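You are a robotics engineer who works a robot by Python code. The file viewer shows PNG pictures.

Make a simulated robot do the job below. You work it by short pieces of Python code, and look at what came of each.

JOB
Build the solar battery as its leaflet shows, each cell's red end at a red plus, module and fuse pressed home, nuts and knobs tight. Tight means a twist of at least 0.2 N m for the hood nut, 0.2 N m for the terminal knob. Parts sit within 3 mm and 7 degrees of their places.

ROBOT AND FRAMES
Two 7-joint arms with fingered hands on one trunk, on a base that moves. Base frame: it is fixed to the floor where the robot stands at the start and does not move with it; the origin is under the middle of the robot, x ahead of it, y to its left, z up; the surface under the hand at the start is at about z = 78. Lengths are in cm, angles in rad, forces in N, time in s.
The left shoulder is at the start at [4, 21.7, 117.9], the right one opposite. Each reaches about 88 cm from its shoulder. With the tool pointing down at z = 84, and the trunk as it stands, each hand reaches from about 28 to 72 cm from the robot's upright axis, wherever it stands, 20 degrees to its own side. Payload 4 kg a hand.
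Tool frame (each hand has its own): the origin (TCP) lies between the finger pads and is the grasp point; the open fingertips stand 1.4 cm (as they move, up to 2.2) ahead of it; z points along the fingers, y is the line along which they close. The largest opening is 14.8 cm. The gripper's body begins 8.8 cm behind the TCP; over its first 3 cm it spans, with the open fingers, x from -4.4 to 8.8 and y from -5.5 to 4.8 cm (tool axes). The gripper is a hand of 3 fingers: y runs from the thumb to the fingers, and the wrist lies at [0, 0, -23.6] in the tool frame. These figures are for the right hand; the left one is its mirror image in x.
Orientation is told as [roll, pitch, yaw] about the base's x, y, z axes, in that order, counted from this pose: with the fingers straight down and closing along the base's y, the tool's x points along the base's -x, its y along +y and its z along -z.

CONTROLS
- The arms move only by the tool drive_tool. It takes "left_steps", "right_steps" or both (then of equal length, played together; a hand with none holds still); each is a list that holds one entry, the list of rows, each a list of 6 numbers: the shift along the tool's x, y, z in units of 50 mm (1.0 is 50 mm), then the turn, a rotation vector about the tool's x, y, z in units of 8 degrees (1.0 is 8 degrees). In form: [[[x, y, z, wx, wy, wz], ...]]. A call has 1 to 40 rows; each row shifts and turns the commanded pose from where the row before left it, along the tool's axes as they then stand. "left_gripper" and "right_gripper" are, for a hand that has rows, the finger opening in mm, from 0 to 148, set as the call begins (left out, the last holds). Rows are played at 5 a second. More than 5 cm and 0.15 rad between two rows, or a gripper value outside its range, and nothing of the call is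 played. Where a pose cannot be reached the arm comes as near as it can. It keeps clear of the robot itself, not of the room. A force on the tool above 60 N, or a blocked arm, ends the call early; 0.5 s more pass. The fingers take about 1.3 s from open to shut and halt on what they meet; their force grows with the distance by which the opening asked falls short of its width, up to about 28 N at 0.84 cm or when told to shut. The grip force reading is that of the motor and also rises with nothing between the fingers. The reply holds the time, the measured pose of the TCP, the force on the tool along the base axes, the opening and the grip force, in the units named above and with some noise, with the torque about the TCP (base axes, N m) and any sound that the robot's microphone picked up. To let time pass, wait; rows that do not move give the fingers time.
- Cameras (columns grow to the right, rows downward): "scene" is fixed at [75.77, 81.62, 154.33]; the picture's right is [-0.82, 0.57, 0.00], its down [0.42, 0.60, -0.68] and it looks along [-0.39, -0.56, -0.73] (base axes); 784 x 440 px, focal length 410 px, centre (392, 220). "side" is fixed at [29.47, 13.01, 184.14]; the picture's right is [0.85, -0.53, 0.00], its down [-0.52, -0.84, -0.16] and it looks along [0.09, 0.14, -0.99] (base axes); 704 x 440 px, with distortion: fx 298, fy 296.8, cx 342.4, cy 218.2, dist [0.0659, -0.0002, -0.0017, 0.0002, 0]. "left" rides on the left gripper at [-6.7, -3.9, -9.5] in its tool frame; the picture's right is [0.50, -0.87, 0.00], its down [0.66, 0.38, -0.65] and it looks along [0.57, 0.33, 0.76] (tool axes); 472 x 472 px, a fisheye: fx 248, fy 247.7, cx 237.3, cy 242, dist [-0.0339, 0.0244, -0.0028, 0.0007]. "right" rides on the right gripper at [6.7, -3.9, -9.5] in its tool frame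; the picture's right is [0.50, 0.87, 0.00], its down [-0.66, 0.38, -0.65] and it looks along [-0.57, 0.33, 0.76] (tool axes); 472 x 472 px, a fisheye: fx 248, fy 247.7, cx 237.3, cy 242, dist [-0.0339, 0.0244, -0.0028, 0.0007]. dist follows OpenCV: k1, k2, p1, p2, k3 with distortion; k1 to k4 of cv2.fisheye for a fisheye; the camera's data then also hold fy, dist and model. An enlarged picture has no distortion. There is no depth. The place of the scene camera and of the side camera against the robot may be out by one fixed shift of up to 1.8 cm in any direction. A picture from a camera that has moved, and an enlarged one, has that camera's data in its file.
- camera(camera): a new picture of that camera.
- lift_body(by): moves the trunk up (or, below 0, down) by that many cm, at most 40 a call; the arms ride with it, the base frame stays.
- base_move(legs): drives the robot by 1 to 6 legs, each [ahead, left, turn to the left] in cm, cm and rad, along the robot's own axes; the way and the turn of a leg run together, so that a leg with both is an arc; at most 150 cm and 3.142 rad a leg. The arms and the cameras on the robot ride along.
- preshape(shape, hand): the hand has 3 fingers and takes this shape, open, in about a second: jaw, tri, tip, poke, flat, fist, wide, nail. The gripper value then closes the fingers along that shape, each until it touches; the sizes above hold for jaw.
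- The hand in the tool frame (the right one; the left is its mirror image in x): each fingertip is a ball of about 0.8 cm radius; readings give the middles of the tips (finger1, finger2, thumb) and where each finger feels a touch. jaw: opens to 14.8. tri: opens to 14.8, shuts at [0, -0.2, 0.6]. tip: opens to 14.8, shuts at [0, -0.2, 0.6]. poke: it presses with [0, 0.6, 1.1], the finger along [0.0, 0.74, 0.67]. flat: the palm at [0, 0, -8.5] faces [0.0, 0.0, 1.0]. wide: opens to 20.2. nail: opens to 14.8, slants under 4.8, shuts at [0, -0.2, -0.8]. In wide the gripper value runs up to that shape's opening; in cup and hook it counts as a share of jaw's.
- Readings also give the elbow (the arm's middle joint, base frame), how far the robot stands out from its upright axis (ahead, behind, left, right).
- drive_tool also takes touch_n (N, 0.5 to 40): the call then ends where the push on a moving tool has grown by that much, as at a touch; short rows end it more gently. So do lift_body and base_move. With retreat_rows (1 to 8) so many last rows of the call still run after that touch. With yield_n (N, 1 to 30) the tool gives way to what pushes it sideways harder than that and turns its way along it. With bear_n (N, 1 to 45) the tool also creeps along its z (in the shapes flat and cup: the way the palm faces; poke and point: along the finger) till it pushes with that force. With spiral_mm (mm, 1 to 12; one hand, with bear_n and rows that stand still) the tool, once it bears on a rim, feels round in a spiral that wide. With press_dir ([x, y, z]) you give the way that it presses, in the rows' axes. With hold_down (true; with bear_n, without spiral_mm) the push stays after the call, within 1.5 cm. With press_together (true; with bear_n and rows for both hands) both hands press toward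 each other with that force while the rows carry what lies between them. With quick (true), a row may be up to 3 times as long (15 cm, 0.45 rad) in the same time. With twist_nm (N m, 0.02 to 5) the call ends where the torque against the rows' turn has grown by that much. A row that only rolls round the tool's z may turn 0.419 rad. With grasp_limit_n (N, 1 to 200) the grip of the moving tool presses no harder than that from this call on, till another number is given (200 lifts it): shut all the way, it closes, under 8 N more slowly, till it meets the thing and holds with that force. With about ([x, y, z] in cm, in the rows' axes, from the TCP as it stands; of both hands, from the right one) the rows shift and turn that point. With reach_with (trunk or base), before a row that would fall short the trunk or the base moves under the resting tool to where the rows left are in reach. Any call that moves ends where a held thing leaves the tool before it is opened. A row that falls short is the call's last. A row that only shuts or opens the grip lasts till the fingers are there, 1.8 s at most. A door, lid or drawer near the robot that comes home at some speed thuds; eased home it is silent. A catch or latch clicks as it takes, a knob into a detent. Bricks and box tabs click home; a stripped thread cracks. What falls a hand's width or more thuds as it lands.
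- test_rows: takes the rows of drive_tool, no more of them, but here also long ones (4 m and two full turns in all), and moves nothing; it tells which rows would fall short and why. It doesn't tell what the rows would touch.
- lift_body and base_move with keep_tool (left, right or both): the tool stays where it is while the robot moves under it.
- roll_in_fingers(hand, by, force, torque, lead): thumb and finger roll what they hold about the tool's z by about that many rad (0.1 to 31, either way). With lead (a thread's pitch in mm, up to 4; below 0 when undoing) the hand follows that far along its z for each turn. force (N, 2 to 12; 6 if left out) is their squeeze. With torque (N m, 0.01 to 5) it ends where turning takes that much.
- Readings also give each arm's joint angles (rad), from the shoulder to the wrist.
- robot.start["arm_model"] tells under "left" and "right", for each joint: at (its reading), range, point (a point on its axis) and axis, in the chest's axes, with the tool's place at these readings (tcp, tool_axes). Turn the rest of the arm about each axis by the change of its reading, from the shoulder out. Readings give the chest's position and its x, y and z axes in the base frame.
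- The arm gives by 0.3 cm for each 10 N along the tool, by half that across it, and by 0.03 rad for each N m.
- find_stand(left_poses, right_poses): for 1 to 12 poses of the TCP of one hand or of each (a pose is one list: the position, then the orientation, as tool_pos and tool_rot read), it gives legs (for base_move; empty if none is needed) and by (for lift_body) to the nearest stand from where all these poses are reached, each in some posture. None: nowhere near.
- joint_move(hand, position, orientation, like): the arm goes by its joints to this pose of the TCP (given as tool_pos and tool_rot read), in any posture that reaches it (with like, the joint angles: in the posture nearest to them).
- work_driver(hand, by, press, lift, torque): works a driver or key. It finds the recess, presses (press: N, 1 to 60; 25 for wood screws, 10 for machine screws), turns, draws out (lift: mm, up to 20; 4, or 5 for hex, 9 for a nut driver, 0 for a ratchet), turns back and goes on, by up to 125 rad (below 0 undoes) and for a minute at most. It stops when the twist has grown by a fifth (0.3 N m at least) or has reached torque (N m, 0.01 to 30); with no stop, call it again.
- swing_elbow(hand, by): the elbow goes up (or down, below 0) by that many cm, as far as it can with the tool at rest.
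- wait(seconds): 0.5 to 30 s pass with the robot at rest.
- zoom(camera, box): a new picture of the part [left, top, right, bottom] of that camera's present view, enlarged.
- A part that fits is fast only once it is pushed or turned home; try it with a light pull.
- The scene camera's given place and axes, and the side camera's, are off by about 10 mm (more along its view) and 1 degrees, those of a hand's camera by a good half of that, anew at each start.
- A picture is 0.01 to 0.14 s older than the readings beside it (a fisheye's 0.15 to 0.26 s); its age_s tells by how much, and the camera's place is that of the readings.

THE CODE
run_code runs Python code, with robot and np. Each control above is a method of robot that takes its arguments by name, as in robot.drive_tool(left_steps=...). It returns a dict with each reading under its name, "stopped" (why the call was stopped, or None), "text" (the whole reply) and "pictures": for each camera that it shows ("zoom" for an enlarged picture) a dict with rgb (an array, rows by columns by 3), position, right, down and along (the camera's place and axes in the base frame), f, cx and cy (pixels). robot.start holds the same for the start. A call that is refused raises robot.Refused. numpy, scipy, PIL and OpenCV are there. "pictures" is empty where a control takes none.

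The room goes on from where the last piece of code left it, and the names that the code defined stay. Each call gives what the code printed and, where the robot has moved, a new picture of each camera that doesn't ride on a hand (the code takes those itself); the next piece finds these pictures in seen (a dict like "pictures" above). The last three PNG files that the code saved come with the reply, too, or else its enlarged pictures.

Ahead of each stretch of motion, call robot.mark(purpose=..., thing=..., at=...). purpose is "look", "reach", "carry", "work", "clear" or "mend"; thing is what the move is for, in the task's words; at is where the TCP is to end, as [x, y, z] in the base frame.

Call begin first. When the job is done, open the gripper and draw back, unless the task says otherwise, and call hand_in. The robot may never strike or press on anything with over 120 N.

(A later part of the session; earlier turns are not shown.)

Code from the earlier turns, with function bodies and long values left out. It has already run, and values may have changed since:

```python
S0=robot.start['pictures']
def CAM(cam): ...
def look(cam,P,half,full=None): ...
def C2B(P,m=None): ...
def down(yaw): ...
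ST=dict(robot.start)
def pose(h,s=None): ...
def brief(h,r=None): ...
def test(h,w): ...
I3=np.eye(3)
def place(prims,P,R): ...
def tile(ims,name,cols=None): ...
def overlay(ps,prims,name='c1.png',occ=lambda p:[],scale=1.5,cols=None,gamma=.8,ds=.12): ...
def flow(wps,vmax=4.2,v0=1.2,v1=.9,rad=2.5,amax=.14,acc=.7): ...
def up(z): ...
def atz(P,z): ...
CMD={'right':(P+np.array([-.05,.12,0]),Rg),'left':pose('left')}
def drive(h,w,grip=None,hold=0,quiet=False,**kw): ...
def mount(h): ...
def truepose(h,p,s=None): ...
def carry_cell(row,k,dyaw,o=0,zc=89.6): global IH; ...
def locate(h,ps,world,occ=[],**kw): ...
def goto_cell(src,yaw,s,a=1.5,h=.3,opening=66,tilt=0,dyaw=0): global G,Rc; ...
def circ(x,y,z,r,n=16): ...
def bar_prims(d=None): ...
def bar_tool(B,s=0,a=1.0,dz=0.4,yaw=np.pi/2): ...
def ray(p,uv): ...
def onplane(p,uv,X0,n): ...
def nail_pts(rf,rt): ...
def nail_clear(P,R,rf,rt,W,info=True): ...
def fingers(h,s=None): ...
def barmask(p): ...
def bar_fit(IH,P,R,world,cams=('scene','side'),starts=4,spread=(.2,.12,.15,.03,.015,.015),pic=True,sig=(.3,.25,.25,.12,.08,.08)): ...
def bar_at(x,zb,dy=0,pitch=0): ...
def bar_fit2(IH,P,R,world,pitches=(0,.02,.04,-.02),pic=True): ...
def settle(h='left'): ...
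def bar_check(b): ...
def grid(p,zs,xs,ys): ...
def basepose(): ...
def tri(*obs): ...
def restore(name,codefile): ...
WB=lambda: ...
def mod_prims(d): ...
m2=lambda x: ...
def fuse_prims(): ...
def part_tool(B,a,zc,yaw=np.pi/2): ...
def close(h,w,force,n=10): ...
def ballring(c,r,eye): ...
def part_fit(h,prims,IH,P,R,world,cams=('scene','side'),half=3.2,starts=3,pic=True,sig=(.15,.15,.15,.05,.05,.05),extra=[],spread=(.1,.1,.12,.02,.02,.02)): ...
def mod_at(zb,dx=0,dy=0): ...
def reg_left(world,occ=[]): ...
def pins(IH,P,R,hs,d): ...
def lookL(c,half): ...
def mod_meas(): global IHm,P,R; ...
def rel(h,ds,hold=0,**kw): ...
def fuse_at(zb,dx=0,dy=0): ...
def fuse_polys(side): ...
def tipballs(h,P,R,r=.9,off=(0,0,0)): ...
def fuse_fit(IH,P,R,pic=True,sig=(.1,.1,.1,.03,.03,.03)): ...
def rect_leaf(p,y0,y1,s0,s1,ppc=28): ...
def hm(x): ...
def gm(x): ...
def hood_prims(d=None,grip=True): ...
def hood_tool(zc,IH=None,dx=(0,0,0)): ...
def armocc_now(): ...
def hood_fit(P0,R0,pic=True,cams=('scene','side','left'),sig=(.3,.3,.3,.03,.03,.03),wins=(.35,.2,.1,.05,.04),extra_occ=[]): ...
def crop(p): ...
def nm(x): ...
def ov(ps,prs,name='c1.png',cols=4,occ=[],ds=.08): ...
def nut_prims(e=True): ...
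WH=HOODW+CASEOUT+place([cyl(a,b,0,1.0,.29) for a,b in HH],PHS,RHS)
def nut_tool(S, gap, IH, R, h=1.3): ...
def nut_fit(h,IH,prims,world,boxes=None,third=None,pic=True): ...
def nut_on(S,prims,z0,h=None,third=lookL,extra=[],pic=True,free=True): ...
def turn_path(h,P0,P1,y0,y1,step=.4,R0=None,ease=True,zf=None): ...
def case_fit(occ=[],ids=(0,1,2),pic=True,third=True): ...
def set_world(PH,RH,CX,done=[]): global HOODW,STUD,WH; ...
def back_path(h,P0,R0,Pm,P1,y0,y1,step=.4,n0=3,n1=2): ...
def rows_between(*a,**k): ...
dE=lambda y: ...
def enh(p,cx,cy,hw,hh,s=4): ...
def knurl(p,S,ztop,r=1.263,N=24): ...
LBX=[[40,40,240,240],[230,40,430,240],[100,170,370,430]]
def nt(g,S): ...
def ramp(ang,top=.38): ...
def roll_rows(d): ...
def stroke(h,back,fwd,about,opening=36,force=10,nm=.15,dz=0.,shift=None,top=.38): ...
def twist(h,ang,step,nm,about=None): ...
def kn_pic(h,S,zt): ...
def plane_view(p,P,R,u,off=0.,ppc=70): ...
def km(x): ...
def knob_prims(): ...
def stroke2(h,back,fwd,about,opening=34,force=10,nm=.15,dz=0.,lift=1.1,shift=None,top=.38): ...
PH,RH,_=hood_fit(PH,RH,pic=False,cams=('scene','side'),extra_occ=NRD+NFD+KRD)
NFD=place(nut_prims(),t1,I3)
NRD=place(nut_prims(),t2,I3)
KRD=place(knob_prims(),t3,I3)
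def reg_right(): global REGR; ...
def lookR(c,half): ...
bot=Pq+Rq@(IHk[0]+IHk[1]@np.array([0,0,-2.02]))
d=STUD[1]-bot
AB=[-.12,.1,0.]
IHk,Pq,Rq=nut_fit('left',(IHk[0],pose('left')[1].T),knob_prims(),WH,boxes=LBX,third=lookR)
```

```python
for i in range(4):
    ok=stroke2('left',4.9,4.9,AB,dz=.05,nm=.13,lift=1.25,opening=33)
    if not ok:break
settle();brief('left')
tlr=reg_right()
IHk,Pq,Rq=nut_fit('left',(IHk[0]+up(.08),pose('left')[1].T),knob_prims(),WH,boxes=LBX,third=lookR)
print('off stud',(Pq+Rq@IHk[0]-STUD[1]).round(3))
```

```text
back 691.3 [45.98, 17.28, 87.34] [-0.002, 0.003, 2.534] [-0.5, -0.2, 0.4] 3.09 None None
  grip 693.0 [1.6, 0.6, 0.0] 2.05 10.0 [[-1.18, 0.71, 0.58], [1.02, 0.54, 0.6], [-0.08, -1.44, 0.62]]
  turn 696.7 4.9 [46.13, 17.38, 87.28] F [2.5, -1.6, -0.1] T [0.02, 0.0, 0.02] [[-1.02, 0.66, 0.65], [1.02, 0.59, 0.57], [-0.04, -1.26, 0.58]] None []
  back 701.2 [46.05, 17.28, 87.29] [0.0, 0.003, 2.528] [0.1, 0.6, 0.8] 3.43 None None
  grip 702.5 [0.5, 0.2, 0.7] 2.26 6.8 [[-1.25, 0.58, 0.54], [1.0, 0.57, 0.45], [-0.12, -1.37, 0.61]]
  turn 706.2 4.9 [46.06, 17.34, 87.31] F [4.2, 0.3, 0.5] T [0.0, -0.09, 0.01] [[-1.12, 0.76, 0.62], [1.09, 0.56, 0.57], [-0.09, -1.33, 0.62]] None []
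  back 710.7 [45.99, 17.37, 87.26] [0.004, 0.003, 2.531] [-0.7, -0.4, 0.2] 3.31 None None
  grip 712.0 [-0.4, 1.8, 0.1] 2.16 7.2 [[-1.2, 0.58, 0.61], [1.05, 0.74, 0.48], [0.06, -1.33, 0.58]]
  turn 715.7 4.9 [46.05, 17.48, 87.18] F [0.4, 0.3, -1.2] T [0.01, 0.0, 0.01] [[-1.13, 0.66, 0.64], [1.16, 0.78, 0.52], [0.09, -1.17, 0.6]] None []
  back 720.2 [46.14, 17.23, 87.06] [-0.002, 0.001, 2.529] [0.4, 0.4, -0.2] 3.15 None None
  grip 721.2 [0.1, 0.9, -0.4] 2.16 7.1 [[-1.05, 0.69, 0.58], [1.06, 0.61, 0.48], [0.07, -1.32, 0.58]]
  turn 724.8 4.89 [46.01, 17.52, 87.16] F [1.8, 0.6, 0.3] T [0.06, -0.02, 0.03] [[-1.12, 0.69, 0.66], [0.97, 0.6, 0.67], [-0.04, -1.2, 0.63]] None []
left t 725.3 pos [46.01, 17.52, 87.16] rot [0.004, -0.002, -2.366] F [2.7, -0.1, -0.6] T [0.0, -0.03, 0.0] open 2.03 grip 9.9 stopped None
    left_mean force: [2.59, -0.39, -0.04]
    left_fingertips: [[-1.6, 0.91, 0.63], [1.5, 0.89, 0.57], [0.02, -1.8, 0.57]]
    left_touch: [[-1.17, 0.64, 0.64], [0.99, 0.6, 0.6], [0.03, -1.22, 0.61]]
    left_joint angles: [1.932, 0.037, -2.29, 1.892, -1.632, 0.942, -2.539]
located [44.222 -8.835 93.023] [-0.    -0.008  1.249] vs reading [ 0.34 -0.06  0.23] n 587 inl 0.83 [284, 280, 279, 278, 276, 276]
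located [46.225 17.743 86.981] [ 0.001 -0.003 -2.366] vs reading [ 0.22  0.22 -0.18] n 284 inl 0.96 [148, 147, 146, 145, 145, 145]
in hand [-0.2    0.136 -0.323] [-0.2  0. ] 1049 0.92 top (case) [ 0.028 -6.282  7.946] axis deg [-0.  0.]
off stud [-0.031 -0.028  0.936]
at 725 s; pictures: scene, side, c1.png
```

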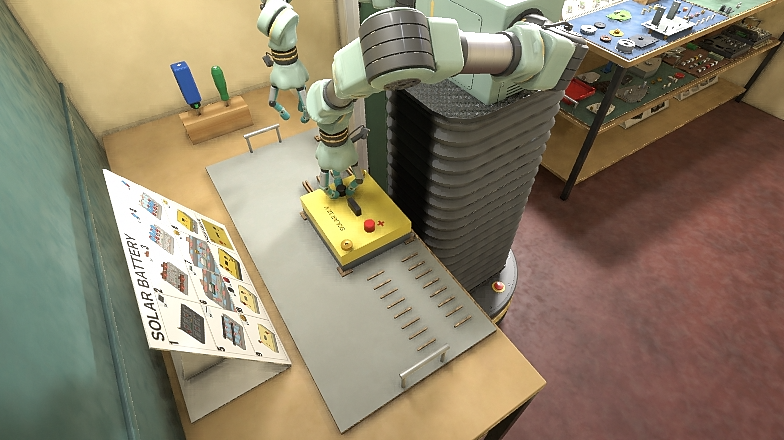

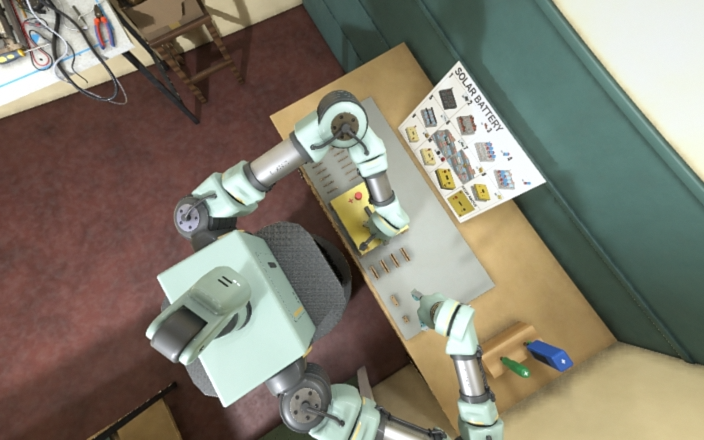

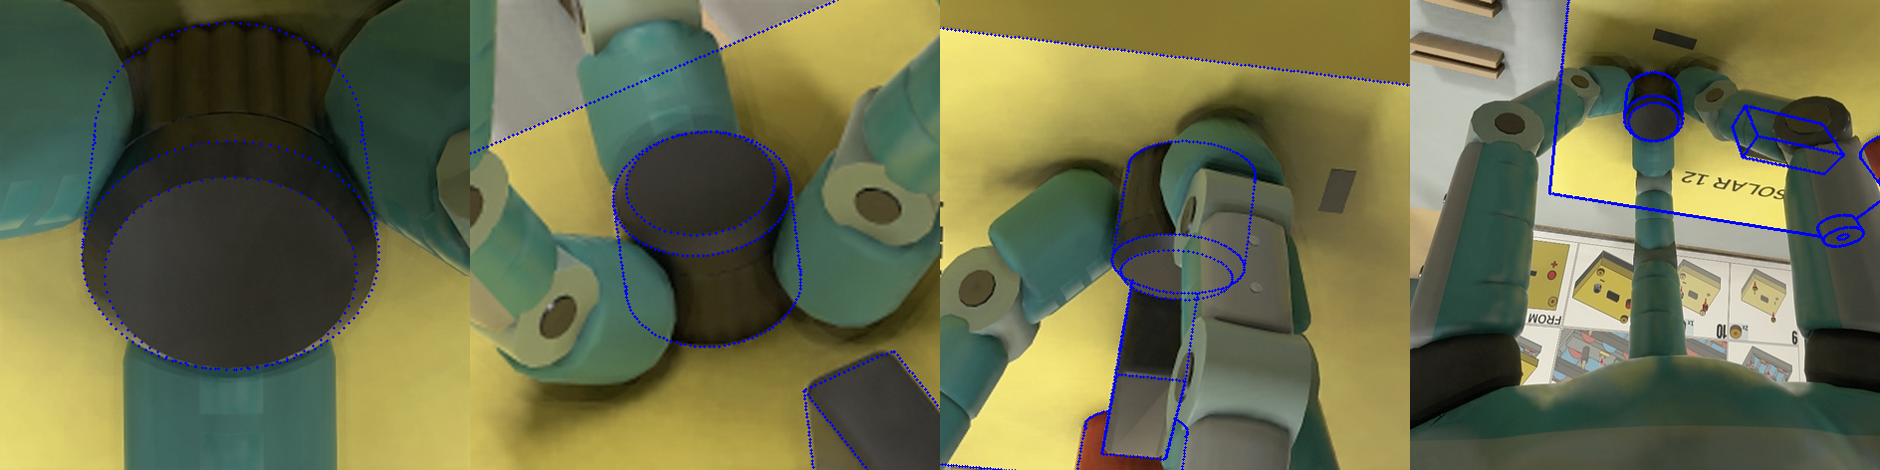

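```python
ok=stroke2('left',4.5,0,AB,force=24,dz=-.1,lift=1.3,opening=33)
for i in range(3):
    if ST['left_finger_force']>20:break
    settle()
r=twist('left',4.,.1,.31,AB)
tlr=reg_right()
f=CAM('left');a=look('left',STUD[1],4.5,f);b=lookR(STUD[1]+up(.5),4.5);c=look('scene',STUD[1]+up(.5),4.5)
tile([crop(a),crop(b),crop(c)],'c1.png')
```

```text
back 729.6 [46.05, 17.28, 87.33] [0.0, 0.005, 2.131] [-0.6, -0.3, -0.3] 3.25 None None
  grip 731.0 [1.1, -0.4, 0.1] 2.15 16.9 [[-1.18, 0.69, 0.6], [1.01, 0.54, 0.51], [-0.11, -1.39, 0.64]]
left t 739.5 pos [45.91, 17.46, 87.23] rot [-0.001, -0.005, -0.331] F [0.8, 0.9, 0.3] T [0.05, 0.01, 0.29] open 2.08 grip 24.0 stopped stopped in row 26 (left hand): the torque grew by the amount asked; the commanded pose is now the measured one
    left_fingertips: [[-1.68, 0.56, 0.61], [1.42, 0.87, 0.55], [0.07, -1.65, 0.55]]
    left_touch: [[-1.36, 0.43, 0.65], [1.01, 0.65, 0.49], [0.0, -1.18, 0.42]]
    left_joint angles: [1.911, 0.049, -2.264, 1.895, -1.672, 0.981, -0.492]
    left joints allow a turn about the tool's z of: [2.443, -4.189]
    stopped in row 26 (left hand): the torque grew by the amount asked; the commanded pose is now the measured one
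turned 2.46
located [44.12  -8.892 93.094] [-0.001 -0.007  1.248] vs reading [ 0.28 -0.1   0.29] n 716 inl 0.8 [337, 334, 333, 332, 330, 329]
at 740 s; pictures: scene, side, c1.png
```

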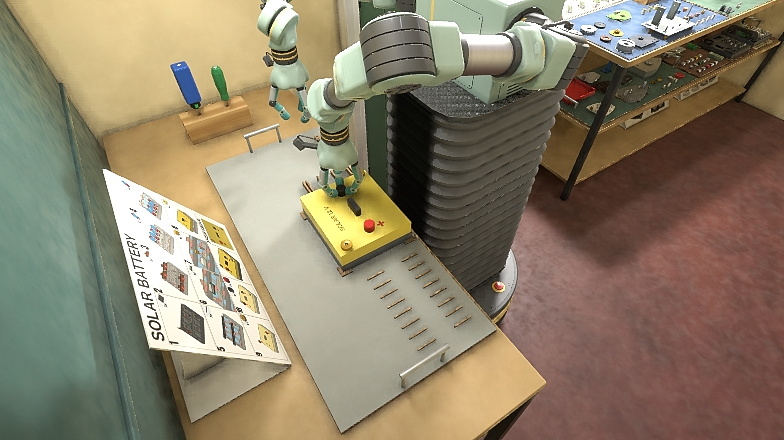

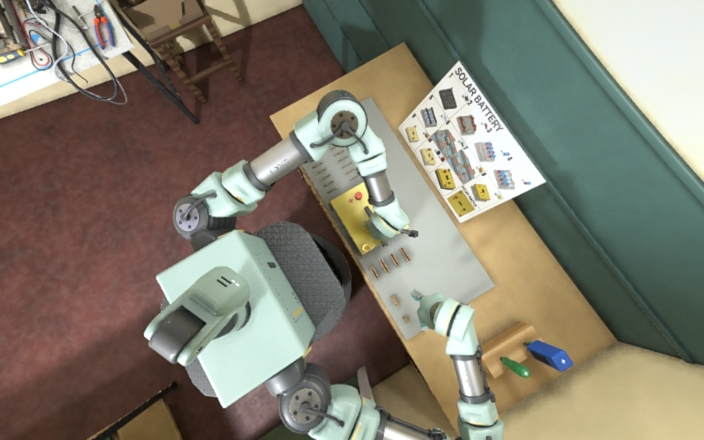

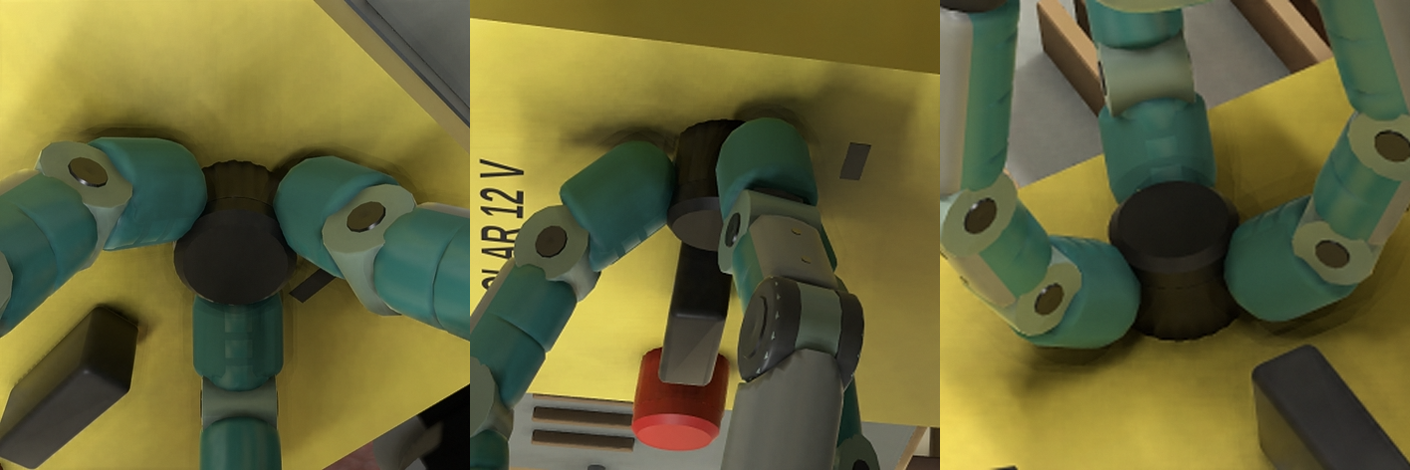

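```python
Pl,Rl=pose('left');CMD['left']=(Pl,Rl);parkL=np.array([42,46,97.])
w=[CMD['left']]*3+flow([CMD['left'],(Pl+up(6),Rl),(parkL,down(.45))],v0=.6,v1=1.,rad=2.5)[1:]
test('left',w)
robot.mark(purpose='clear',thing='black terminal knob',at=list(map(float,parkL)))
drive('left',w[:6],grip=33,quiet=True)
drive('left',w[5:],grip=70,hold=2)
KBD=place(knob_prims(),atz(STUD[1],87.3),I3)
PH,RH,_=hood_fit(PH,RH,pic=False,cams=('scene','side'),extra_occ=NRD+NFD+KRD+KBD)
for i,pr,z in((2,nut_prims(),86.6),(3,nut_prims(),86.6),(0,knob_prims(),87.3),(1,knob_prims(),87.3)):
    nut_on(STUD[i],pr,z,third=None,extra=[look('side',atz(STUD[i],z-.7),2.5)],pic=False)
a=look('scene',C2B([0,0,4]),13);b=look('side',C2B([0,0,4]),14)
overlay([a,b],[],scale=1.3)
S1={c:CAM(c) for c in('scene','side')}
tile([S0['scene']['rgb'],S1['scene']['rgb'],S0['side']['rgb'],S1['side']['rgb']],'c2.png',2)
brief('right')
```

```text
every row is in reach
left t 744.9 pos [42.05, 45.99, 96.9] rot [-0.005, 0.004, 0.445] F [0.3, -0.4, 0.4] T [0.0, -0.03, 0.01] open 6.98 grip 0.0 stopped None
    left_mean force: [-0.15, 0.26, 0.12]
    left_fingertips: [[-3.65, 2.11, 0.58], [3.67, 2.18, 0.6], [-0.03, -4.32, 0.61]]
    left_joint angles: [2.124, 1.028, -2.173, 2.278, -1.887, 1.548, -0.431]
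    left joints allow a turn about the tool's z of: [2.618, -3.491]
    err [ 0.05 -0.01 -0.1 ] [-0.006  0.001 -0.005] rows 10
hood top in case [0.133 0.021 5.924] rot [-0.04  0.02  0.1 ] 1927 0.8
holes off [[0.13, 0.02, 5.62], [0.13, 0.02, 5.63], [0.13, 0.02, 5.61], [0.14, 0.02, 5.63]]
top (case) [6.961 9.151 7.22 ] [0.1 0.3] 715 0.94
top (case) [-6.856 -9.275  7.238] [0.2 0.3] 695 0.91
top (case) [0.054 7.144 7.935] [-0.2 -0. ] 922 0.94
top (case) [ 0.059 -6.272  7.939] [0.2 0.8] 893 0.96
right t 744.9 pos [43.94, -8.79, 92.99] rot [-0.001, -0.009, 1.247] F [-0.4, -0.5, 0.4] T [-0.03, 0.02, -0.01] open 3.98 grip 0.0 stopped None
    right_mean force: [0.09, -0.07, 0.29]
    right_fingertips: [[2.45, 1.4, 0.49], [-2.48, 1.39, 0.64], [0.05, -2.79, 0.55]]
    right_joint angles: [1.492, 1.028, -1.515, 2.222, -2.234, 1.922, 0.894]
    left joints allow a turn about the tool's z of: [2.618, -3.491]
at 745 s; pictures: scene, side, c1.png, c2.png
```

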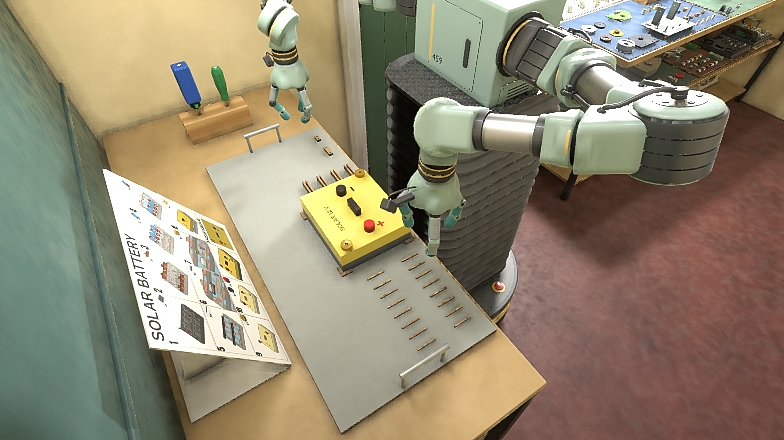

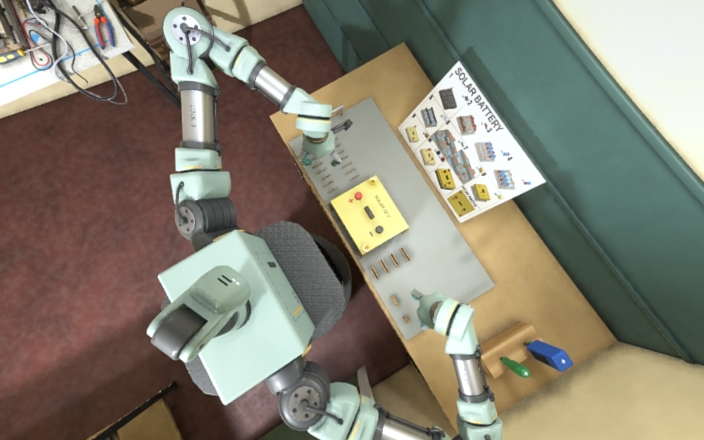

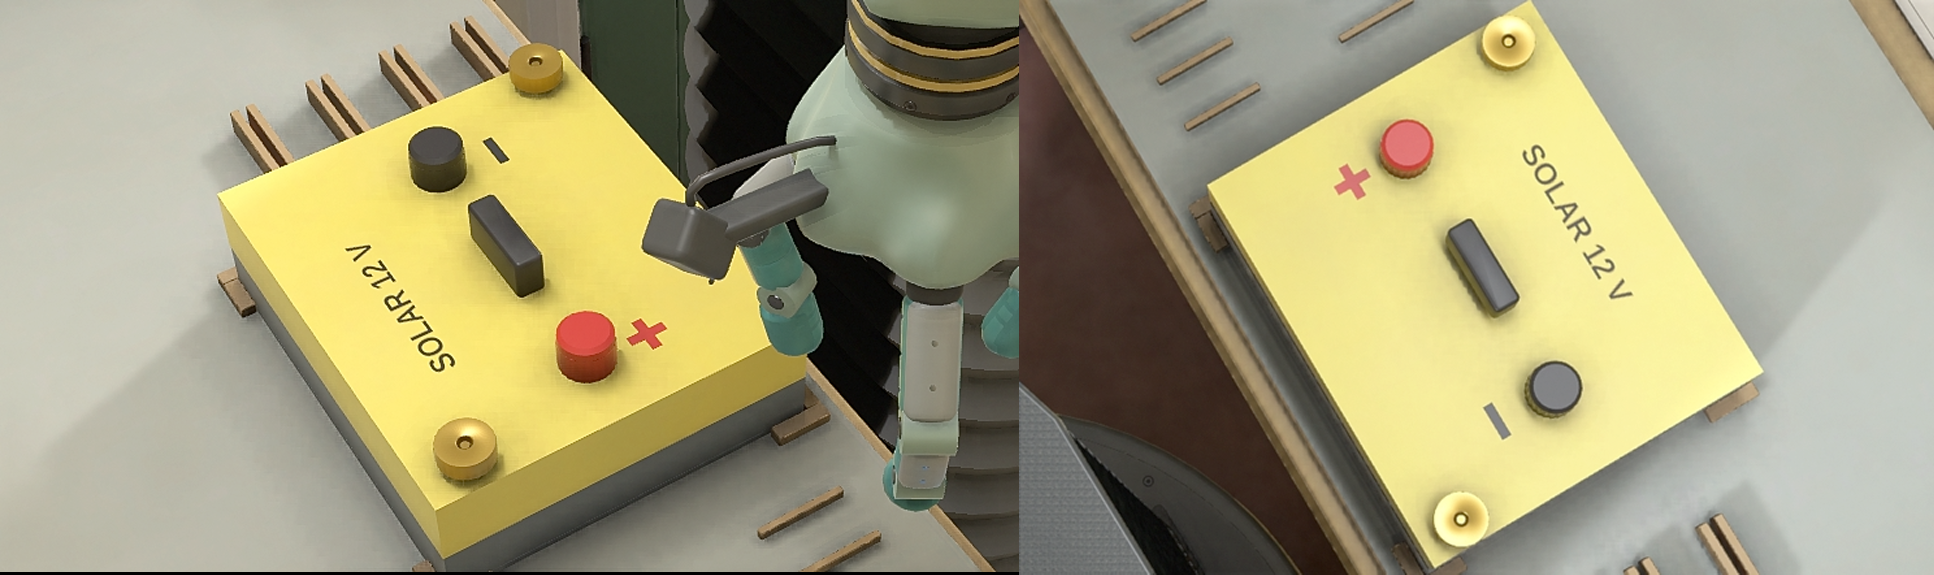

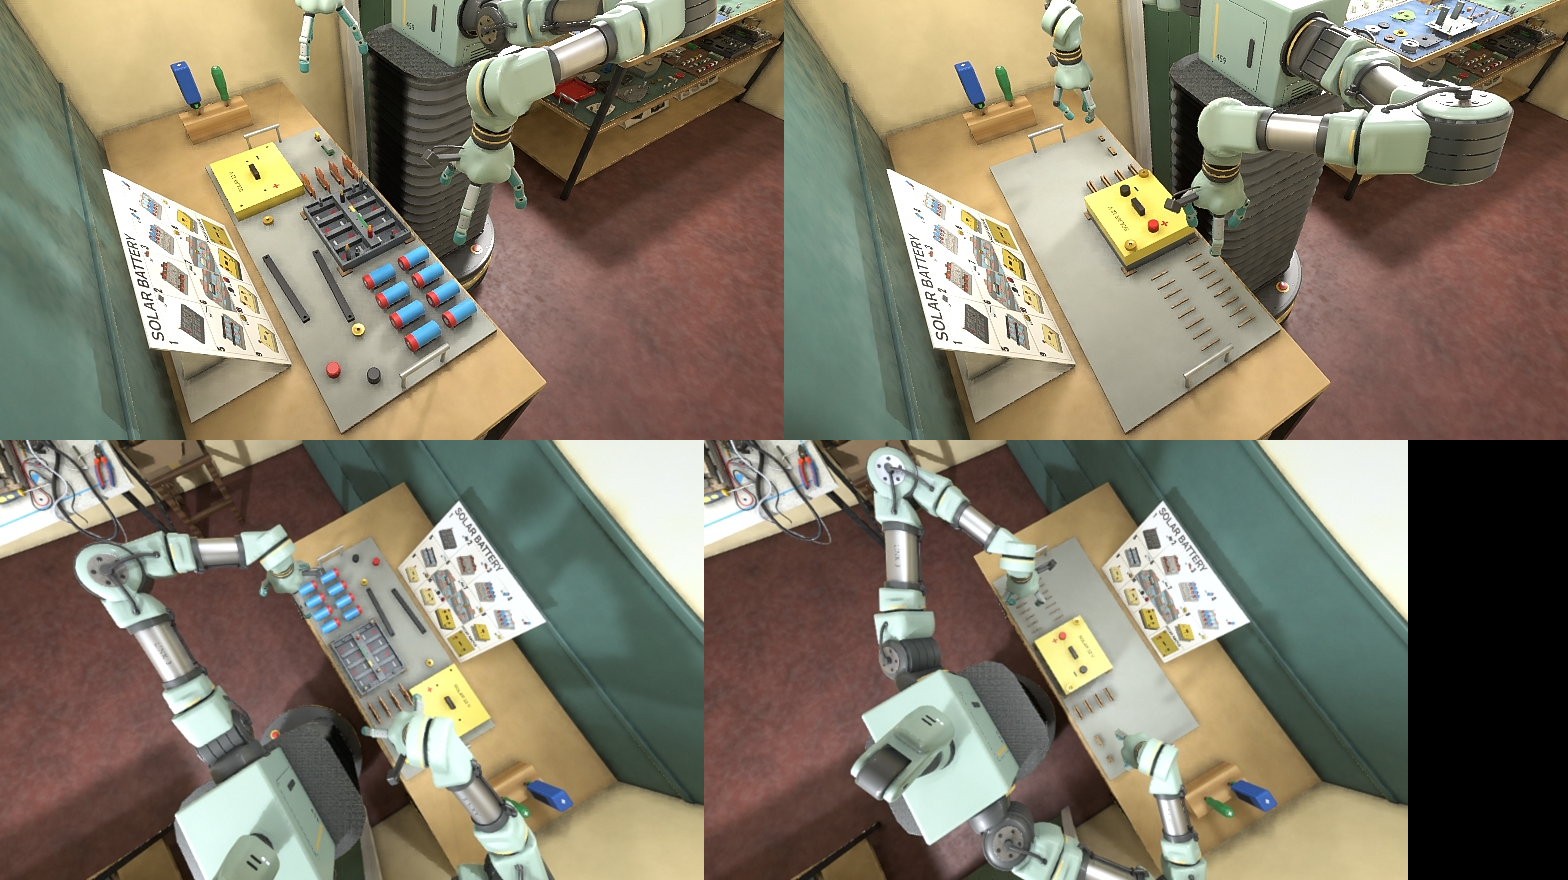

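Request:
hand_in()

```text
Handed in.
```

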